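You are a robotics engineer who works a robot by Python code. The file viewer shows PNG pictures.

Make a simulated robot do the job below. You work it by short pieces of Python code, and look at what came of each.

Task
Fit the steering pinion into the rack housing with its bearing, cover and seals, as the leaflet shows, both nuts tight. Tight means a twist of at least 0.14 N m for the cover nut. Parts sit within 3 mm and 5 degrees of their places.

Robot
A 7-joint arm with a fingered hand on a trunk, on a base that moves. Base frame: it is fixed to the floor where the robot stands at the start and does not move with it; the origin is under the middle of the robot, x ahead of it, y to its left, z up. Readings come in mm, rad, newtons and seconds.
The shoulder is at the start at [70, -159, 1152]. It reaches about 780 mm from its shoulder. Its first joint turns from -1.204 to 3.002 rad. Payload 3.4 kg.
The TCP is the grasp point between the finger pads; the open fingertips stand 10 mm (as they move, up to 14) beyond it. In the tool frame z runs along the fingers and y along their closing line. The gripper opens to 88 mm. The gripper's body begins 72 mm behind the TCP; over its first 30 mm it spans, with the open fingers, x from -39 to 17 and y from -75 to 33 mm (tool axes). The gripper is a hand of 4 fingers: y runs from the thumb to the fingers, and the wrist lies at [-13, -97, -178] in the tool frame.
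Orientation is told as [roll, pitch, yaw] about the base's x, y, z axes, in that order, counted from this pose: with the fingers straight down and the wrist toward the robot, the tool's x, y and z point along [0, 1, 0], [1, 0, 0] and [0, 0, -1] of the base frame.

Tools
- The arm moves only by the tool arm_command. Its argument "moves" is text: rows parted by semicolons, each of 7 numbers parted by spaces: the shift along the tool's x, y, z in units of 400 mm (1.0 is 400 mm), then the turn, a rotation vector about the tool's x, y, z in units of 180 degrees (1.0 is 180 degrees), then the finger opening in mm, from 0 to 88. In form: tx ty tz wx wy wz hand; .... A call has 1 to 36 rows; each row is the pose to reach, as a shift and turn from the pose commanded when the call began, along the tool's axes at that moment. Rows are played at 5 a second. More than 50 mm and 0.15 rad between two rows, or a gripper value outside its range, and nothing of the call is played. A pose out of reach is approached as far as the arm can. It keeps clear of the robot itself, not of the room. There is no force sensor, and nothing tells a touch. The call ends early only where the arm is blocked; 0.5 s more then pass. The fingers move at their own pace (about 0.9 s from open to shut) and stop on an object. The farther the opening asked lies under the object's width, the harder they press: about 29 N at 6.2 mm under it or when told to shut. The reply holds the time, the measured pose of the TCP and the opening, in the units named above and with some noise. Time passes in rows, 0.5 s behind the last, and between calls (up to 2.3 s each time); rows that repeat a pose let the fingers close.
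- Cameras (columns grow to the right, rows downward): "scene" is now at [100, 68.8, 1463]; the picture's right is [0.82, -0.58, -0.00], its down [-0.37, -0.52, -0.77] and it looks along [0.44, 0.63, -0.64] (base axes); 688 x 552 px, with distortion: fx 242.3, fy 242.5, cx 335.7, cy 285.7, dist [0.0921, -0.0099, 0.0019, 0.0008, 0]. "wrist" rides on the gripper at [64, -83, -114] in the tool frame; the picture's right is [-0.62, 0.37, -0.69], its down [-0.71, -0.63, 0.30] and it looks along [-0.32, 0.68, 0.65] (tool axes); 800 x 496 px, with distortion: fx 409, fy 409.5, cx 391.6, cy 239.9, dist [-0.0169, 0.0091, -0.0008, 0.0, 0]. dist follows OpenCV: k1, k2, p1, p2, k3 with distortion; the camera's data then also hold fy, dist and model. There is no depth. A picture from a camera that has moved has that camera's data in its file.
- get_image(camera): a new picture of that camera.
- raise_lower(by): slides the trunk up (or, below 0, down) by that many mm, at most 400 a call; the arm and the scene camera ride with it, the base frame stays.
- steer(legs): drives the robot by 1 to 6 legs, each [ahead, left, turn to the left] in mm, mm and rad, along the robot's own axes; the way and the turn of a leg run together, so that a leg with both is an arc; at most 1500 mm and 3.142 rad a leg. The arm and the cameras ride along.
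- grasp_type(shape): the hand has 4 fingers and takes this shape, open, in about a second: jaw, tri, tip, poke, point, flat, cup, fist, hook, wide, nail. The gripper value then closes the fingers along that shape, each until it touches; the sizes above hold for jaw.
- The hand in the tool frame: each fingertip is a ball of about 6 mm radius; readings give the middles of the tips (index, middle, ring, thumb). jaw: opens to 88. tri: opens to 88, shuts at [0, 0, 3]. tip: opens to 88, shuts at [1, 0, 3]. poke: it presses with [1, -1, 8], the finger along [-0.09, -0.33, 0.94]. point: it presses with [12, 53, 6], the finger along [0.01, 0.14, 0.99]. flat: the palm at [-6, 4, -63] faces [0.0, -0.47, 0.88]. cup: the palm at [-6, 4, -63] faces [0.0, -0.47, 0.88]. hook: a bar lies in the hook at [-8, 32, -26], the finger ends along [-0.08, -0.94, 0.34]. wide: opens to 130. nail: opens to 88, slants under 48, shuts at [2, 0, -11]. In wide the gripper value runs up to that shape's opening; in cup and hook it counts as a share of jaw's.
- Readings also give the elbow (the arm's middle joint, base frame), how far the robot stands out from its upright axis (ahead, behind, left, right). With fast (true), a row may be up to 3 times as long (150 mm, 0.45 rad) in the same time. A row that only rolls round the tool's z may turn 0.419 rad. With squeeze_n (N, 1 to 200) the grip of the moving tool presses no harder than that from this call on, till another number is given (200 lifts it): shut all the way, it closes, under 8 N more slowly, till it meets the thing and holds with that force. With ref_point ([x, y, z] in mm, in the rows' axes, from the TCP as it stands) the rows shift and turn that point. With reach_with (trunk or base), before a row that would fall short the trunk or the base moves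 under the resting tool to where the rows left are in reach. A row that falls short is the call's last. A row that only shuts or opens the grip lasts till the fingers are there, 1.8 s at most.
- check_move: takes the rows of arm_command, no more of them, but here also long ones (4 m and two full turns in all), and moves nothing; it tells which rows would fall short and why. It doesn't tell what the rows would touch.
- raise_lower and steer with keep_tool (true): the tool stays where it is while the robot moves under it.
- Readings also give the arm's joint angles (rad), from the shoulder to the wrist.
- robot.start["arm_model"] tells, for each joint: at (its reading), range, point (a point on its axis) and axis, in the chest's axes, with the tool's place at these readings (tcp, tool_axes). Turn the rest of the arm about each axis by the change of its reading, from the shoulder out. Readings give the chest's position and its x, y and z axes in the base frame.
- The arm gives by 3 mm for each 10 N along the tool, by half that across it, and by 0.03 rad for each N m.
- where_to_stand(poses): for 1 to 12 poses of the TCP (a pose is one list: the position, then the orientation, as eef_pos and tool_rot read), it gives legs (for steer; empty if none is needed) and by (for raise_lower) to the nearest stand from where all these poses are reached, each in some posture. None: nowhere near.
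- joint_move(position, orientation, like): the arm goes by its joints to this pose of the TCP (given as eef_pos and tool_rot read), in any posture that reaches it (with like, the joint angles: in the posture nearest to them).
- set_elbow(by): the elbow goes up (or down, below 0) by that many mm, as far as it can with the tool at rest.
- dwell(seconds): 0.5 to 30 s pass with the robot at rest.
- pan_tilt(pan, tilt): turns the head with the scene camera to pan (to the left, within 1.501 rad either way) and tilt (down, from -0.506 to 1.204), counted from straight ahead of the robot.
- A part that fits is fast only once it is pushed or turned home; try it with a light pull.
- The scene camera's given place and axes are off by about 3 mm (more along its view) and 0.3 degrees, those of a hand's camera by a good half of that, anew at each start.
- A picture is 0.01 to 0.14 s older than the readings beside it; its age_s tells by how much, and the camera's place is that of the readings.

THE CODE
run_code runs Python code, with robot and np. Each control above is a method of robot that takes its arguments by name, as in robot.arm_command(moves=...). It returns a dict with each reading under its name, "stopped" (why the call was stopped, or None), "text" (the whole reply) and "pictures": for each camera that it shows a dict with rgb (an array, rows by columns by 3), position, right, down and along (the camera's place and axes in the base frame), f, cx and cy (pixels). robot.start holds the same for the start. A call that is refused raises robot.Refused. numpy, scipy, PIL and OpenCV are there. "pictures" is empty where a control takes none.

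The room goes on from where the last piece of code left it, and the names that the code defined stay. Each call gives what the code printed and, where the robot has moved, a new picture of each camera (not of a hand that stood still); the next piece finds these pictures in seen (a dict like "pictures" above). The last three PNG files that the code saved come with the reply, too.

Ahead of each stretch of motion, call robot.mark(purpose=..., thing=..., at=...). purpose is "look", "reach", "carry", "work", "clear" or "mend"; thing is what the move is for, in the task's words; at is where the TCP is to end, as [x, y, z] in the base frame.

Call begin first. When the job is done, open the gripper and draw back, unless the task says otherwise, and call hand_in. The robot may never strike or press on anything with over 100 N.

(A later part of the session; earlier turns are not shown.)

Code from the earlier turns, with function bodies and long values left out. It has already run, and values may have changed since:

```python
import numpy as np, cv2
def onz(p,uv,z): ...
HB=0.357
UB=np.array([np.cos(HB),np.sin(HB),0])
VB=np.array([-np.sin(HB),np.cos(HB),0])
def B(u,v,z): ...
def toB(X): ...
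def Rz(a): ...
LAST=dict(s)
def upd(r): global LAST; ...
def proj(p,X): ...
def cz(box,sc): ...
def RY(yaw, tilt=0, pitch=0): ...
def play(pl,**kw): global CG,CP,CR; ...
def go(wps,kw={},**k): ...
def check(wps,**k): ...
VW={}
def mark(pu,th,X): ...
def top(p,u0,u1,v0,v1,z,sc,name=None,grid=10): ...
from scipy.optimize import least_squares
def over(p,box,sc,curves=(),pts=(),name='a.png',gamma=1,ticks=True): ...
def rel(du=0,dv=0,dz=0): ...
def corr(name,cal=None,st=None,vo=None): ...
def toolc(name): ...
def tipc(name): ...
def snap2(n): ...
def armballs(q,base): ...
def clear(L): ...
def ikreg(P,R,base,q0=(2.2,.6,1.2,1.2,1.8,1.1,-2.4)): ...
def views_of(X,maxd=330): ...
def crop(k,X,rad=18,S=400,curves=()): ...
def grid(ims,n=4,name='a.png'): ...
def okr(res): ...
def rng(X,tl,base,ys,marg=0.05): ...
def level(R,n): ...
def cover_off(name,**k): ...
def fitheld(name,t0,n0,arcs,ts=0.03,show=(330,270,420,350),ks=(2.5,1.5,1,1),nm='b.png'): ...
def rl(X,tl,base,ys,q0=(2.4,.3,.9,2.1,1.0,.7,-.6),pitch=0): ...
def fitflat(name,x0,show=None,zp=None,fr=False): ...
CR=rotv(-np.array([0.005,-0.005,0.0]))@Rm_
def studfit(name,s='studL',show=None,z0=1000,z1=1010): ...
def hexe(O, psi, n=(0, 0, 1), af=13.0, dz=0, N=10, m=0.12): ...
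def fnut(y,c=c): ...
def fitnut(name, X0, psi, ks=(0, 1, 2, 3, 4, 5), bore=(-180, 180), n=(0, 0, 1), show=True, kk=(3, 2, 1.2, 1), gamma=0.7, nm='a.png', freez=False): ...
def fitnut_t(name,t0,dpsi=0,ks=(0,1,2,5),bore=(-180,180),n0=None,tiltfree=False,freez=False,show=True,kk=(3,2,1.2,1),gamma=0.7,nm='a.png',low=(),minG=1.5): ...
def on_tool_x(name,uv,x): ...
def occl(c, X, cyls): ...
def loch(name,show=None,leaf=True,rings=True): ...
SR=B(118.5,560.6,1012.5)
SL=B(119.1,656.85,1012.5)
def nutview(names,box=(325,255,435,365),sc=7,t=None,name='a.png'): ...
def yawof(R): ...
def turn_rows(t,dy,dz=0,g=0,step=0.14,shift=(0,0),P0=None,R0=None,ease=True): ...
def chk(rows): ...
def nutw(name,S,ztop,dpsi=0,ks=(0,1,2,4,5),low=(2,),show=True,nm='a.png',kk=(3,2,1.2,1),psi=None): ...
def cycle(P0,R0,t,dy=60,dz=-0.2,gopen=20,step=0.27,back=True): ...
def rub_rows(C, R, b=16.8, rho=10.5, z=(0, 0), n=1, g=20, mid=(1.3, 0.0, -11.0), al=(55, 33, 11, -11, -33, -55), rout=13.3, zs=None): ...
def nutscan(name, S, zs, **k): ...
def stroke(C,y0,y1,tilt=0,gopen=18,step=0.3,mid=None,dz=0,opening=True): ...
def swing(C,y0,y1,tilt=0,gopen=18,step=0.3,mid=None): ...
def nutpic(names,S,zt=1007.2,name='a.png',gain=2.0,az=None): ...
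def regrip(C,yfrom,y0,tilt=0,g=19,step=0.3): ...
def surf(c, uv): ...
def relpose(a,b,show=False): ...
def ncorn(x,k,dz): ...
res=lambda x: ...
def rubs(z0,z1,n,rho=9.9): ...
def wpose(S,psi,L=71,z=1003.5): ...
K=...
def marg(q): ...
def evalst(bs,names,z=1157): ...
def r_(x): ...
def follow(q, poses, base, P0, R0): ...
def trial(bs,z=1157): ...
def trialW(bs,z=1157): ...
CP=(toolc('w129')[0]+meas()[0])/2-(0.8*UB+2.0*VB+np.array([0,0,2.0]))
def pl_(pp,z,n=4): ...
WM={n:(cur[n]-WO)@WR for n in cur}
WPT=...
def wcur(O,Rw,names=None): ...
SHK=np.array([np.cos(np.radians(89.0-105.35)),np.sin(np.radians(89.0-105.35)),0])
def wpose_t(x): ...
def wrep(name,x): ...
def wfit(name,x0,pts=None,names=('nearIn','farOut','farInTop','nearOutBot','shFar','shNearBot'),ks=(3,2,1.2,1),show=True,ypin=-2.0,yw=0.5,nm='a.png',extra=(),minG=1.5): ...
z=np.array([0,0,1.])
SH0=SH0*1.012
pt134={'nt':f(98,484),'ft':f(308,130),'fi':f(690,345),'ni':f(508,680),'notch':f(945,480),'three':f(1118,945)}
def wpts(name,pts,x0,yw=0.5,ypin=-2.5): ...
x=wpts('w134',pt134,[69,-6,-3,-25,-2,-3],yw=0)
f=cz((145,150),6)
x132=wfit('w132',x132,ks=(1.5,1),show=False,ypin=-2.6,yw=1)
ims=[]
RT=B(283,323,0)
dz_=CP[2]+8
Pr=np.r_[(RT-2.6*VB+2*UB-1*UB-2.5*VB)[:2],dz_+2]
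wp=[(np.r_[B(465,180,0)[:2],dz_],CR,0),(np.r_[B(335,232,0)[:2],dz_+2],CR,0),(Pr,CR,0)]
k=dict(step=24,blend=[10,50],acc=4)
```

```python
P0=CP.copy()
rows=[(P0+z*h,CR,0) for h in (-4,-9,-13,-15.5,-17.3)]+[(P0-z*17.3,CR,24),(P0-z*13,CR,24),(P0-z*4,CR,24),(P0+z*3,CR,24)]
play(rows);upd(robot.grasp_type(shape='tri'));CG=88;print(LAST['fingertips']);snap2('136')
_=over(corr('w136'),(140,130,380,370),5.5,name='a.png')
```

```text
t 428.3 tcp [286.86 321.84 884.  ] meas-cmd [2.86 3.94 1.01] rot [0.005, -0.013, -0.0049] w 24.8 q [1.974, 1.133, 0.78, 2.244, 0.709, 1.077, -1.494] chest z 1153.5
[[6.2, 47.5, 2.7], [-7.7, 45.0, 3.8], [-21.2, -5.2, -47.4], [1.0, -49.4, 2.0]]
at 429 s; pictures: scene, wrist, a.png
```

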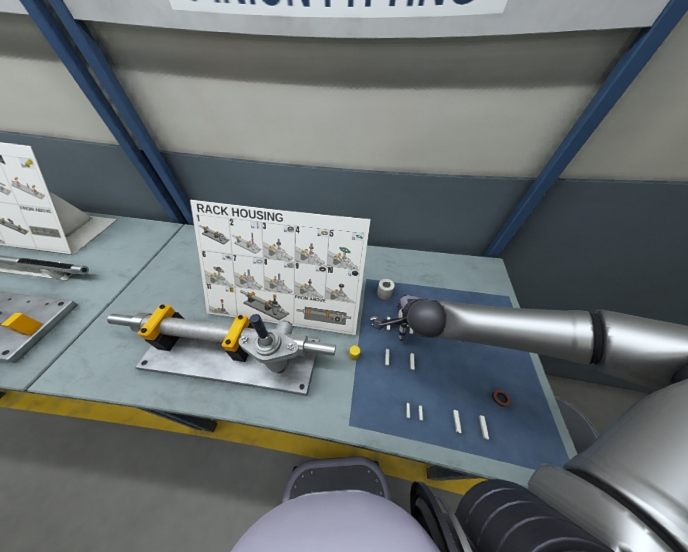

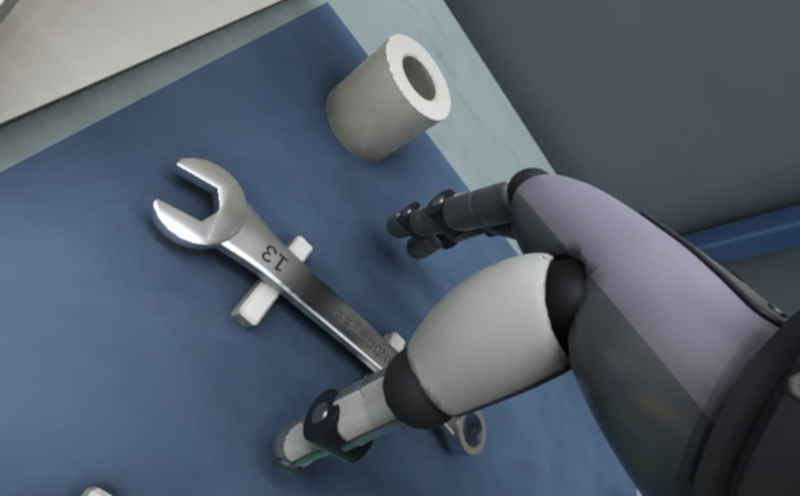

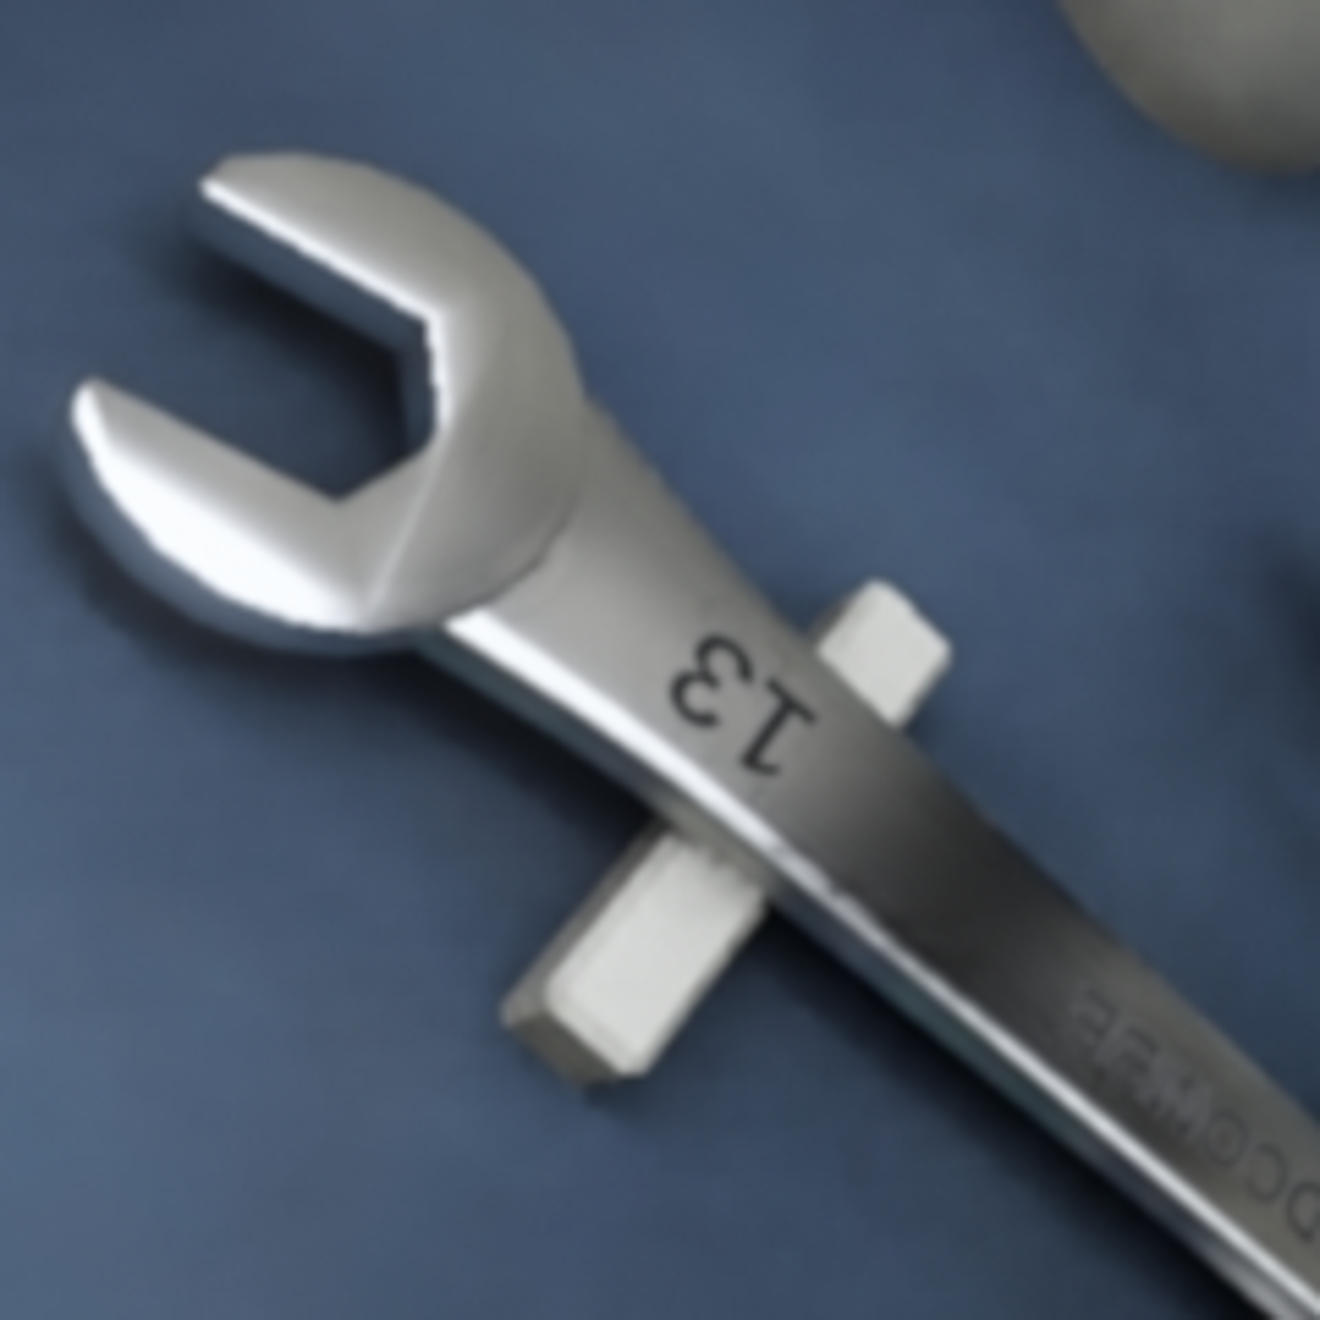

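```python
f=cz((140,130),5.5)
pt136={'nt':f(92,378),'ft':f(204,184),'fi':f(430,318),'ni':f(338,502),'notch':f(590,398),'three':f(712,680)}
x136=wfit('w136',[69,-5,15,0,0,-2],pts=pt136,ks=(1.5,1.2,1),yw=0.0,show=False)
c=corr('w136');P,R=toolc('w136');print(toB(P),toB(CP))
for zz in (865,866,867,868): print(zz,toB(onz(c,f(548,985),zz)),toB(onz(c,f(628,1072),zz)),toB(onz(c,f(878,582),zz)))
print('foot',toB(onz(c,f(503,1020),861)),toB(onz(c,f(590,1090),861)))
for k_ in ('w43','w44','w45','w55','w56'): print(k_,VW[k_]['rd']['shape'],VW[k_]['rd']['fingertips'],VW[k_]['rd']['gripper_width'])
print([(k_,VW[k_]['rd']['fingertips'],VW[k_]['rd']['gripper_width']) for k_ in VW if k_[0]=='w' and VW[k_].get('rd',{}).get('shape') in('tri','jaw')][-12:])
```

```text
fit [69.64, -6.86, 15.19, -3.89, -1.76, -2.13] n [(13, 13), (29, 29), (13, 13), (14, 21), (15, 26), (22, 26)] med 0.2 sd [0.09, 0.27, 0.43, 0.6, 0.9, 0.44]
w136 x [69.64, -6.86, 15.19, -3.89, -1.76, -2.13] | shank at pinch [ 2.6 -2.9 12.6] lever 67.2 | world [281.23 390.94 869.4 ] jaw az 107.4 pitch(head up) -1.9 roll 3.9
[286.64 321.17 884.63] [284.   317.9  882.99]
865 [265.1  355.48 865.  ] [264.21 348.12 865.  ] [304.63 354.99 865.  ]
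866 [264.65 355.71 866.  ] [263.76 348.41 866.  ] [303.87 355.23 866.  ]
867 [264.19 355.94 867.  ] [263.31 348.69 867.  ] [303.12 355.46 867.  ]
868 [263.74 356.17 868.  ] [262.86 348.98 868.  ] [302.37 355.69 868.  ]
foot [263.33 355.4  861.  ] [263.5  348.27 861.  ]
w43 tip [[0.5, 45.4, 2.9], [-6.7, -3.4, -40.0], [-21.6, -6.2, -46.8], [0.1, -44.7, 2.0]] 77.0
w44 tip [[0.6, 35.1, 3.5], [-7.7, -3.4, -47.0], [-21.4, -5.6, -52.1], [-0.2, -37.2, 2.8]] 69.1
w45 tip [[-0.2, 35.7, 3.3], [-7.1, -2.3, -49.3], [-20.9, -4.6, -54.6], [-1.4, -36.5, 2.6]] 65.9
w55 tip [[-1.0, 29.1, 3.4], [-7.2, -2.7, -46.0], [-21.5, -6.7, -51.6], [0.2, -27.9, 2.4]] 40.6
w56 tip [[2.8, 29.6, 3.4], [-6.9, -2.0, -48.8], [-21.6, -3.7, -54.9], [-0.5, -27.8, 1.6]] 41.8
[('w7', [[8.6, 16.0, 3.7], [-8.0, 4.6, -0.1], [-20.5, -3.4, -55.9], [0.7, -6.2, 0.4]], 11.4), ('w8', [[8.6, 16.0, 3.7], [-7.2, 7.4, 1.7], [-20.5, -3.4, -55.9], [1.0, -8.0, 1.8]], 10.5), ('w9', [[11.0, 14.8, 4.2], [-8.1, 0.3, -0.3], [-20.9, -5.8, -53.3], [-1.7, -5.5, 2.4]], 1.9), ('w10', [[8.7, 16.1, 5.2], [-7.7, -0.6, -1.6], [-20.6, -3.3, -55.2], [0.2, -5.2, 1.4]], 1.0), ('w11', [[8.7, 16.1, 5.2], [-8.2, -3.6, -2.0], [-20.6, -3.3, -55.2], [1.0, -5.8, 2.2]], 0.0), ('w12', [[8.7, 16.1, 5.2], [-7.6, -4.7, -1.8], [-20.6, -3.3, -55.2], [-0.4, -4.8, 1.2]], 0.0), ('w13', [[8.7, 16.1, 5.2], [-7.6, -4.7, -1.8], [-20.6, -3.3, -55.2], [-0.4, -4.8, 1.2]], 0.0), ('w14', [[8.7, 16.1, 5.2], [-7.6, -4.7, -1.8], [-20.6, -3.3, -55.2], [-0.4, -4.8, 1.2]], 0.0), ('w15', [[6.7, 28.1, 3.3], [-7.2, 28.6, 3.4], [-21.4, -6.1, -46.6], [-0.1, -28.9, 1.8]], 44.2), ('w16', [[6.7, 28.1, 3.3], [-7.2, 28.6, 3.4], [-21.4, -6.1, -46.6], [-0.1, -28.9, 1.8]], 44.2), ('w17', [[6.7, 28.1, 3.3], [-7.2, 28.6, 3.4], [-21.4, -6.1, -46.6], [-0.1, -28.9, 1.8]], 44.2), ('w136', [[6.2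, 47.5, 2.7], [-7.7, 45.0, 3.8], [-21.2, -5.2, -47.4], [1.0, -49.4, 2.0]], 79.9)]
at 429 s; pictures: none, as the robot has not moved
```

```python
dR=R@CR.T;o=P-CP;t,Q=wpose_t(x136);O=P+R@t;d=R@Q@SHK;d[2]=0;d/=np.linalg.norm(d);S0=P+R@(t+Q@SH0);Gc=S0+d*((O-S0)@d-67.5)
Rt=RY(np.degrees(np.arctan2(d@VB,d@UB))-90);print(toB(Gc),yawof(Rt))
G2=np.r_[Gc[:2],870.4]-Rt@np.array([0,0.0,0])-np.r_[o[:2],1.4];R2=dR.T@Rt;print(toB(G2)-toB(CP))
rows=[(CP+(G2-CP)*np.r_[s,s,h],R2,g) for s,h,g in ((0.4,0.0,55),(0.8,0.15,28),(1,0.45,24),(1,0.75,24),(1,1,24),(1,1,24))]
play(rows);print(LAST['fingertips']);snap2('137')
play([(G2,R2,0)],squeeze_n=10);print(LAST['fingertips'])
mark('carry','wrench',B(45,562,1005))
play([(G2+z*h,R2,0) for h in (4,10,17,22)]);print(LAST['fingertips']);snap2('138')
grid([over(corr(k_),(140,110,540,480),1.9,name=None) for k_ in ('w137','w138')],2)
```

```text
[283.89 323.47 872.09] 1.0767347250230146
[ -2.75   2.3  -13.99]
t 431.1 tcp [284.05 322.89 870.9 ] meas-cmd [2.8  2.69 1.9 ] rot [0.0044, -0.0067, -0.0087] w 25.0 q [1.885, 1.138, 0.817, 2.225, 0.656, 1.045, -1.511] chest z 1156.8
[[7.2, 17.3, 3.3], [-7.8, 17.8, 2.9], [-21.2, -5.2, -47.4], [0.9, -19.2, 1.6]]
t 432.8 tcp [284.01 322.8  870.6 ] meas-cmd [2.76 2.6  1.6 ] rot [0.0044, -0.0067, -0.0087] w 5.7 q [1.885, 1.138, 0.817, 2.225, 0.656, 1.045, -1.51] chest z 1156.8
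[[6.0, 4.9, 1.8], [-6.4, 5.0, 2.4], [-20.9, -6.3, -50.6], [0.2, -2.4, -0.3]]
t 434.2 tcp [283.94 323.47 891.9 ] meas-cmd [2.69 3.27 0.9 ] rot [0.0044, -0.0067, -0.0087] w 2.6 q [1.951, 1.162, 0.827, 2.255, 0.73, 1.073, -1.564] chest z 1156.8
[[6.8, 3.5, 2.3], [-8.0, 4.2, 1.8], [-20.7, -3.5, -54.8], [-0.2, -1.7, 0.0]]
at 434 s; pictures: scene, wrist, a.png
```

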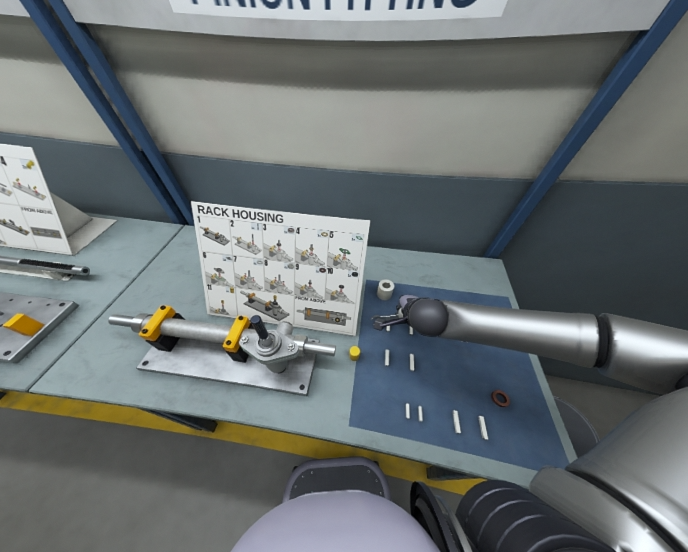

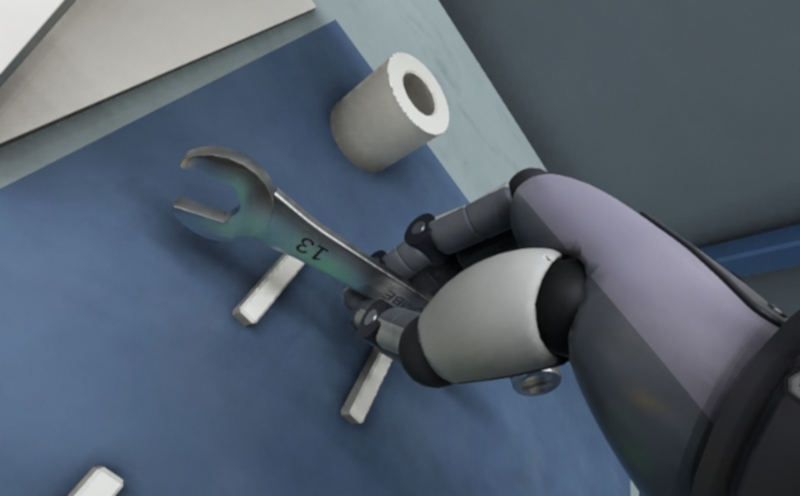

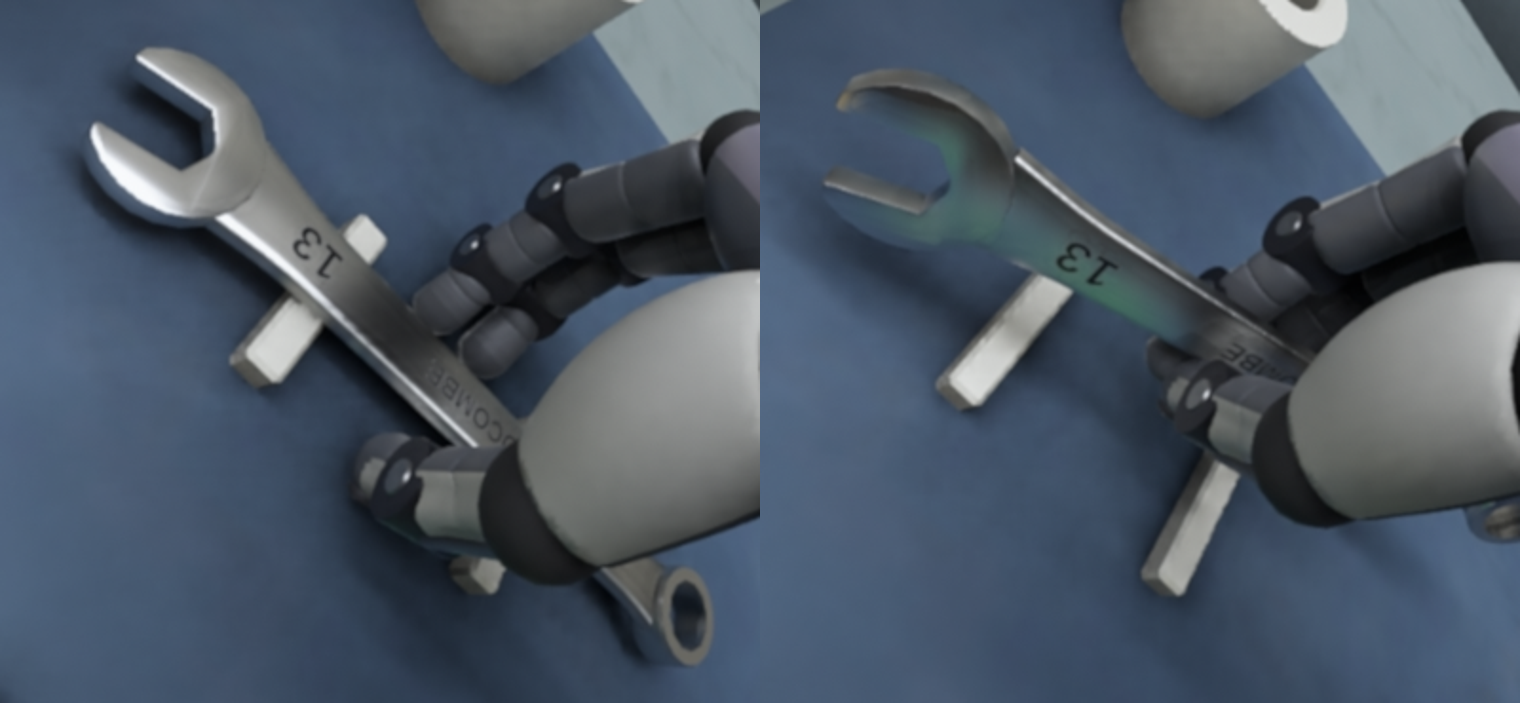

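```python
_=over(corr('w138'),(160,130,440,370),4.8,tipc('w138'),name='a.png',gamma=0.7)
def hp(S,psi,L=67.5,rho=85,z=1004):
    R=RY(psi,0,rho);return np.r_[S[:2],z]-R@np.array([L,0,3]),R
K.update({'HR':hp(SR,-93),'HRb':hp(SR,-93,92),'HR2':hp(SR,-120),'HL':hp(SL,-107),'HLb':hp(SL,-107,92),'HL2':hp(SL,-145)})
def trialH(bs,z=1157,show=False):
    base=np.array([bs[0]+2,bs[1]-2,z,bs[2]]);q=np.array([1.95,1.1,.83,2.2,.73,1.07,-1.5]);P0,R0=B(bs[0]+480,bs[1]-90,930),RY(0)
    q,e=ikreg(toB(P0),Rz(-HB)@R0,base,q)
    ps=[(B(40,470,1020),RY(-60,0,50)),K['HRb'],K['HR'],K['HR2'],K['HLb'],K['HL'],K['HL2']];o=[]
    for p in ps:
        q,o_=follow(q,[p],base,P0,R0);P0,R0=p;o+=o_
        if show: print(q.round(2),clear(armballs(q,base)[0]))
    print(bs,z,' '.join(o))
for bs in ((-370,490,0),(-370,540,0),(-420,500,0),(-330,420,0.2),(-400,420,0.2),(-330,500,-0.2)):
    for z_ in (1157,1217): trialH(bs,z_)
trialH((-370,490,0),show=True)
```

```text
(-370, 490, 0) 1157 0.38(j4) 0.32(j4) 0.37(j4) 0.24(j4) 0.28(j4) 0.44(j4) 0.46(j2)
(-370, 490, 0) 1217 0.43(j4) 0.38(j4) 0.43(j4) 0.29(j4) 0.34(j4) 0.49(j4) 0.49(j2)
(-370, 540, 0) 1157 0.37(j4) 0.30(j4) 0.35(j4) 0.17(j4) 0.20(j4) 0.33(j4) 0.34(j4)
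(-370, 540, 0) 1217 0.42(j4) 0.35(j4) 0.40(j4) 0.23(j4) 0.26(j4) 0.39(j4) 0.39(j4)
(-420, 500, 0) 1157 0.40(j4) 0.53(j4) 0.58(j4) 0.41(j4) 0.45(j4) 0.45(j2) X48
(-420, 500, 0) 1217 0.45(j4) 0.58(j4) 0.63(j4) 0.47(j4) 0.51(j4) 0.66(j4) 0.51(j2)
(-330, 420, 0.2) 1157 0.23(j4) 0.13(j4) 0.17(j4) 0.12(j4) 0.19(j4) 0.37(j4) 0.40(j4)
(-330, 420, 0.2) 1217 0.29(j4) 0.19(j4) 0.23(j4) 0.18(j4) 0.25(j4) 0.42(j4) 0.44(j2)
(-400, 420, 0.2) 1157 0.26(j4) 0.39(j4) 0.43(j4) 0.34(j4) 0.40(j4) 0.58(j4) 0.46(j2)
(-400, 420, 0.2) 1217 0.31(j4) 0.44(j4) 0.49(j4) 0.40(j4) 0.46(j4) 0.63(j4) 0.49(j2)
(-330, 500, -0.2) 1157 0.51(j4) 0.30(j4) 0.34(j4) 0.21(j4) 0.26(j4) 0.41(j4) 0.26(j2)
(-330, 500, -0.2) 1217 0.54(j4) 0.35(j4) 0.40(j4) 0.27(j4) 0.32(j4) 0.47(j4) 0.30(j2)
[ 1.99  0.77  1.24  1.92  2.04  1.32 -1.04] (266, 182)
[ 1.79  0.88  1.19  2.19  1.91  0.52 -0.47] (274, 181)
[ 1.75  0.85  1.23  2.09  2.    0.56 -0.57] (253, 172)
[1.83 0.68 1.16 2.28 0.87 0.6  0.96] (307, 160)
[1.85 0.39 1.18 2.11 1.02 0.48 0.84] (302, 111)
[1.89 0.39 1.12 2.04 1.14 0.4  0.73] (282, 96)
[1.69 0.05 1.35 1.91 0.74 1.16 1.53] (330, 123)
(-370, 490, 0) 1157 0.38(j4) 0.32(j4) 0.37(j4) 0.24(j4) 0.28(j4) 0.44(j4) 0.46(j2)
at 434 s; pictures: a.png
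```

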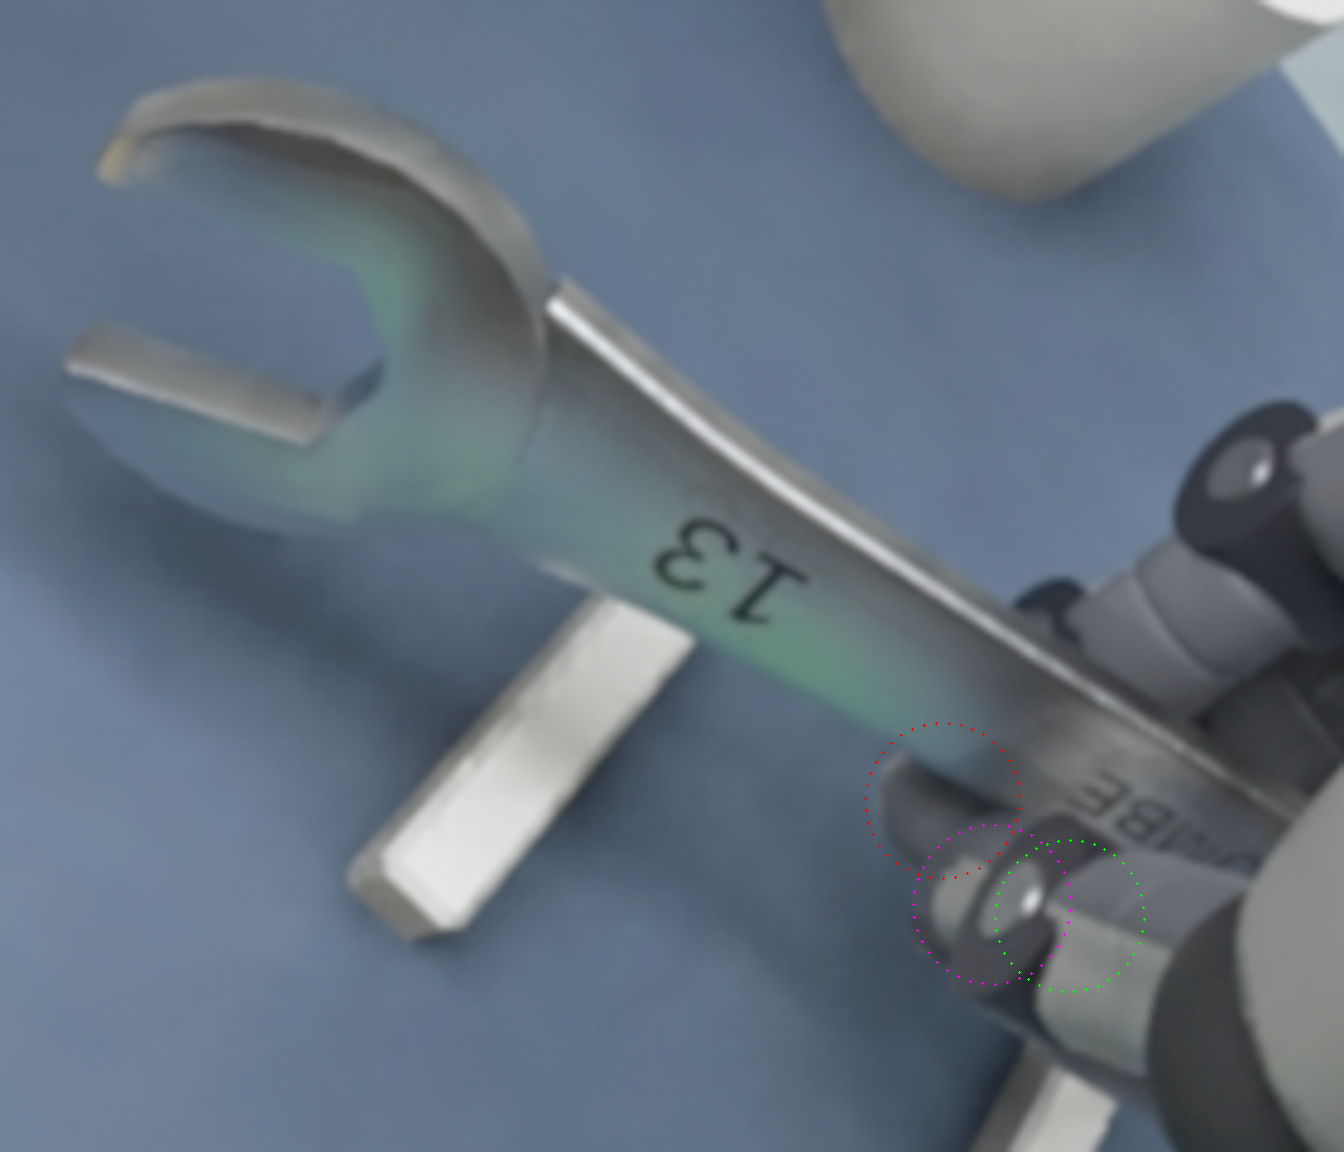

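```python
f=cz((160,130),4.8)
pt138={'nt':f(68,366),'ft':f(112,183),'fi':f(358,270),'ni':f(308,443),'notch':f(548,300),'three':f(692,556)}
x138=wpts('w138',pt138,[69,0,0,-65,-8,0],yw=0.0)
x138=wpts('w138',pt138,[69,0,0,-65,-8,0],yw=0.4,ypin=2.5)
t,Q=wpose_t(x138);print('normal in tool',Q[:,2].round(2),'shank dir',(Q@SHK).round(2))
c=corr('w138');P,R=toolc('w138');_=over(c,(160,130,440,370),4.8,wcur(P+R@t,R@Q),name='a.png',gamma=0.7)
```

```text
[-0.2  1.2  0.1 -1.8  1.  -1.1  0.4  0.4 -1.7  2.8  0.5 -1.4  0. ]
w138 x [65.71, -11.05, -2.85, -66.15, 3.8, -14.98] | shank at pinch [ 2.6  4.8 -9.8] lever 65.5 | world [270.12 389.15 895.46] jaw az 112.1 pitch(head up) -4.7 roll 65.5
[-0.1  1.2  0.1 -2.   0.9 -1.2  0.4  0.5 -1.8  2.8  0.6 -1.1  0.7]
w138 x [65.7, -11.1, -2.93, -66.14, 3.24, -14.84] | shank at pinch [  2.6   4.3 -10.3] lever 65.4 | world [270.07 389.14 895.54] jaw az 111.7 pitch(head up) -5.1 roll 65.5
normal in tool [-0.18 -0.9  -0.41] shank dir [ 0.97 -0.23  0.09]
at 434 s; pictures: a.png
```

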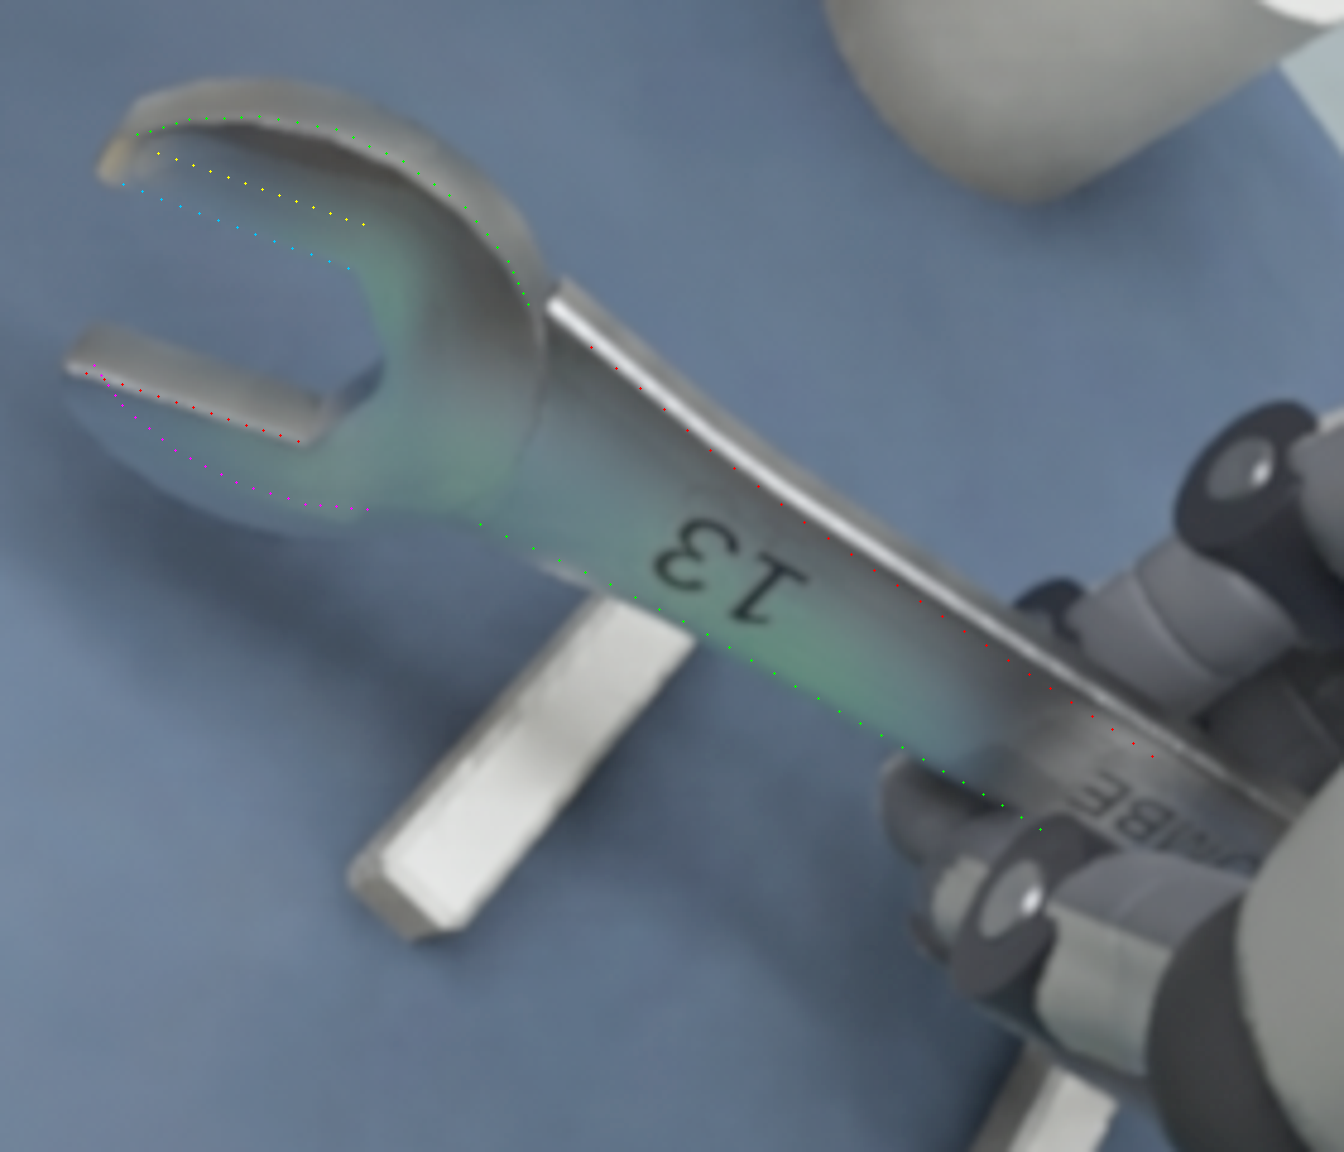

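```python
mark('mend','wrench',rel(-3,0,-16));P0=CP.copy()
rows=[(P0-1*UB-z*5,CR,0),(P0-2.5*UB-z*11,CR,0),(P0-3*UB-z*16,CR,0),(P0-3*UB-z*16,CR,8),(P0-3*UB-z*16,CR,8)]
play(rows);print(LAST['fingertips']);snap2('139')
_=over(corr('w139'),(150,110,450,390),4.4,tipc('w139'),name='a.png',gamma=0.7)
```

```text
t 435.9 tcp [280.09 323.73 876.6 ] meas-cmd [1.84 3.53 1.6 ] rot [0.0011, -0.0091, -0.0076] w 7.7 q [1.911, 1.148, 0.808, 2.246, 0.67, 1.056, -1.518] chest z 1156.8
[[8.3, 7.8, 3.4], [-7.9, 8.6, 2.8], [-20.9, -5.4, -51.3], [0.4, -7.1, 2.9]]
at 436 s; pictures: scene, wrist, a.png
```

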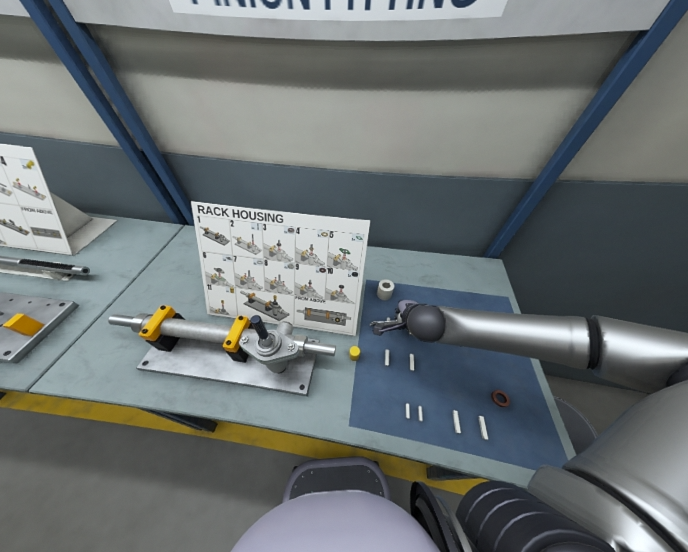

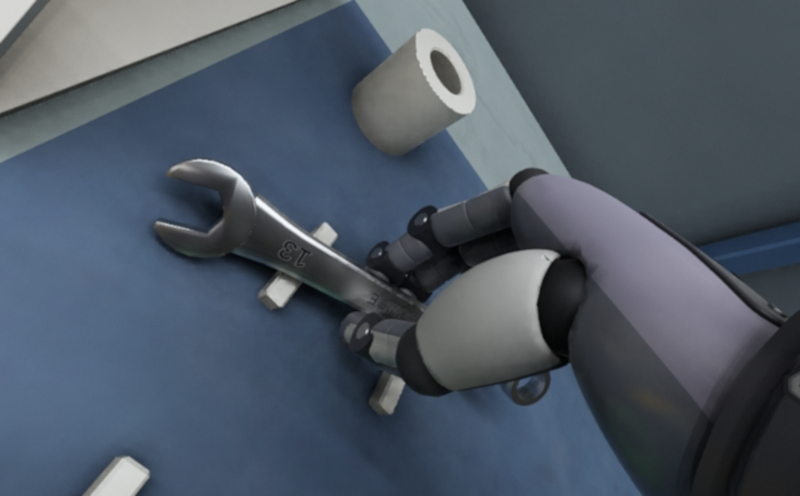

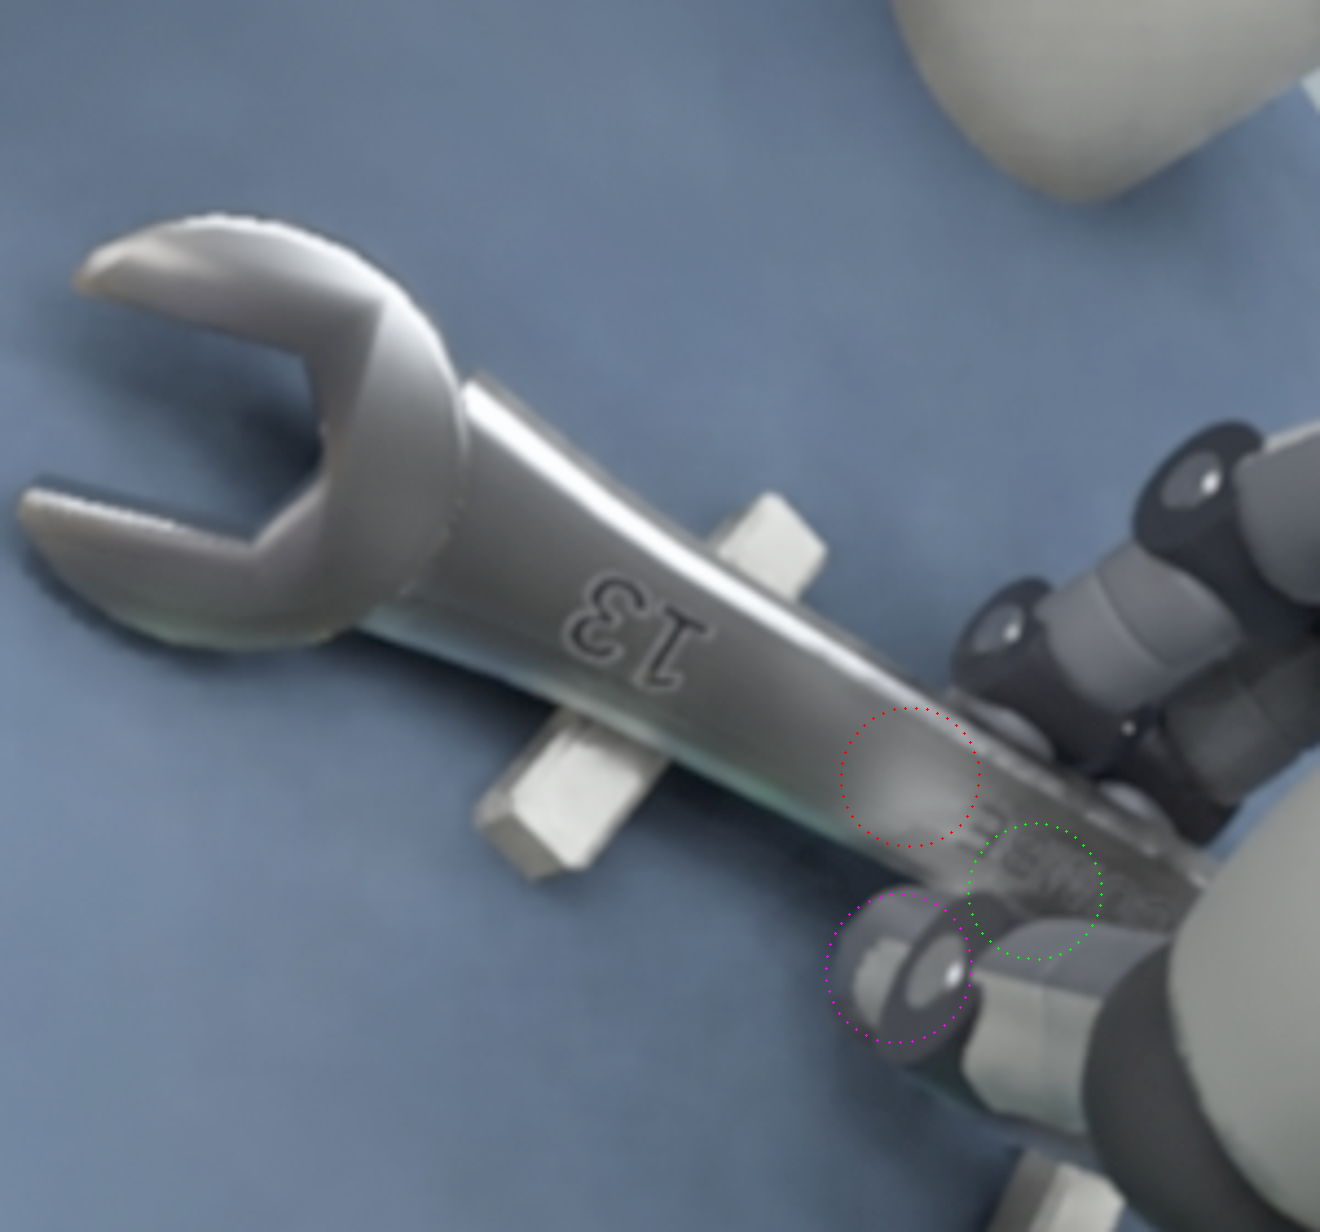

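```python
f=cz((150,110),4.4)
pt139={'nt':f(26,497),'ft':f(85,290),'fi':f(304,352),'ni':f(254,545),'notch':f(465,385),'three':f(600,617)}
x139=wpts('w139',pt139,[66,-8,0,-50,-5,-10],yw=0.0)
x139=wpts('w139',pt139,[66,-8,0,-50,-5,-10],yw=0.5,ypin=2.5)
t,Q=wpose_t(x139);print('normal in tool',Q[:,2].round(2),'shank dir',(Q@SHK).round(2));print(toB(toolc('w139')[0]))
c=corr('w139');P,R=toolc('w139');_=over(c,(150,110,450,390),4.4,wcur(P+R@t,R@Q),name='a.png',gamma=0.7)
```

```text
[-0.4 -0.6  0.  -0.   0.6  0.7 -0.2 -0.1 -0.9  0.8  1.  -0.7  0. ]
w139 x [66.47, -12.3, 7.32, -36.15, -4.04, -14.66] | shank at pinch [ 2.6  3.  -3.4] lever 66.6 | world [265.79 389.61 869.55] jaw az 117.8 pitch(head up) -8.2 roll 35.1
[-0.4 -0.7  0.  -0.   0.6  0.7 -0.3 -0.1 -1.   0.7  1.  -0.6  0.1]
w139 x [66.45, -12.28, 7.36, -36.25, -4.61, -14.51] | shank at pinch [ 2.6  2.7 -3.9] lever 66.5 | world [265.81 389.6  869.52] jaw az 117.5 pitch(head up) -8.7 roll 35.1
normal in tool [-0.   -0.59 -0.81] shank dir [ 0.97 -0.21  0.15]
[279.43 323.39 876.71]
at 436 s; pictures: a.png
```

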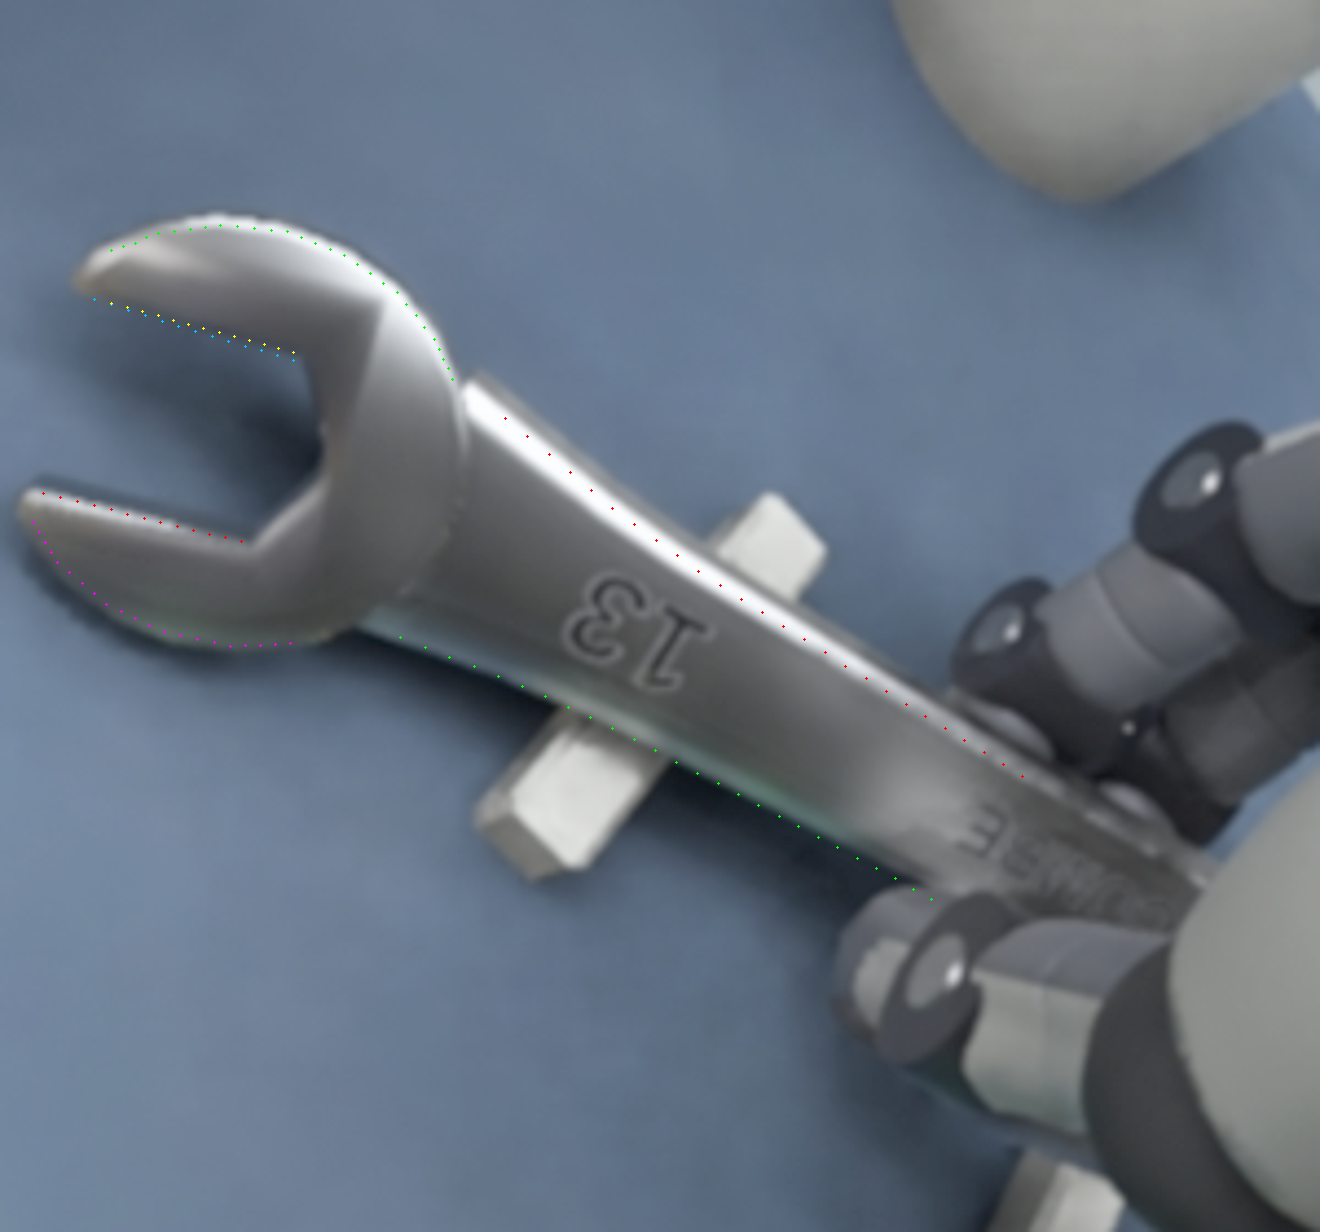

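```python
P0=CP.copy()
rows=[(P0-z*3,CR,8),(P0-z*5,CR,14),(P0-z*5,CR,24),(P0-z*5,CR,30),(P0+z*1,CR,45),(P0+z*9,CR,70)]
play(rows);upd(robot.grasp_type(shape='nail'));CG=88;snap2('140')
_=over(corr('w140'),(130,130,380,380),5.2,name='a.png')
```

```text
t 438.2 tcp [281.22 323.31 884.5 ] meas-cmd [2.96 3.11 0.5 ] rot [0.0017, -0.0078, -0.0067] w 71.3 q [1.941, 1.157, 0.81, 2.258, 0.698, 1.068, -1.536] chest z 1156.8
at 444 s; pictures: scene, wrist, a.png
```

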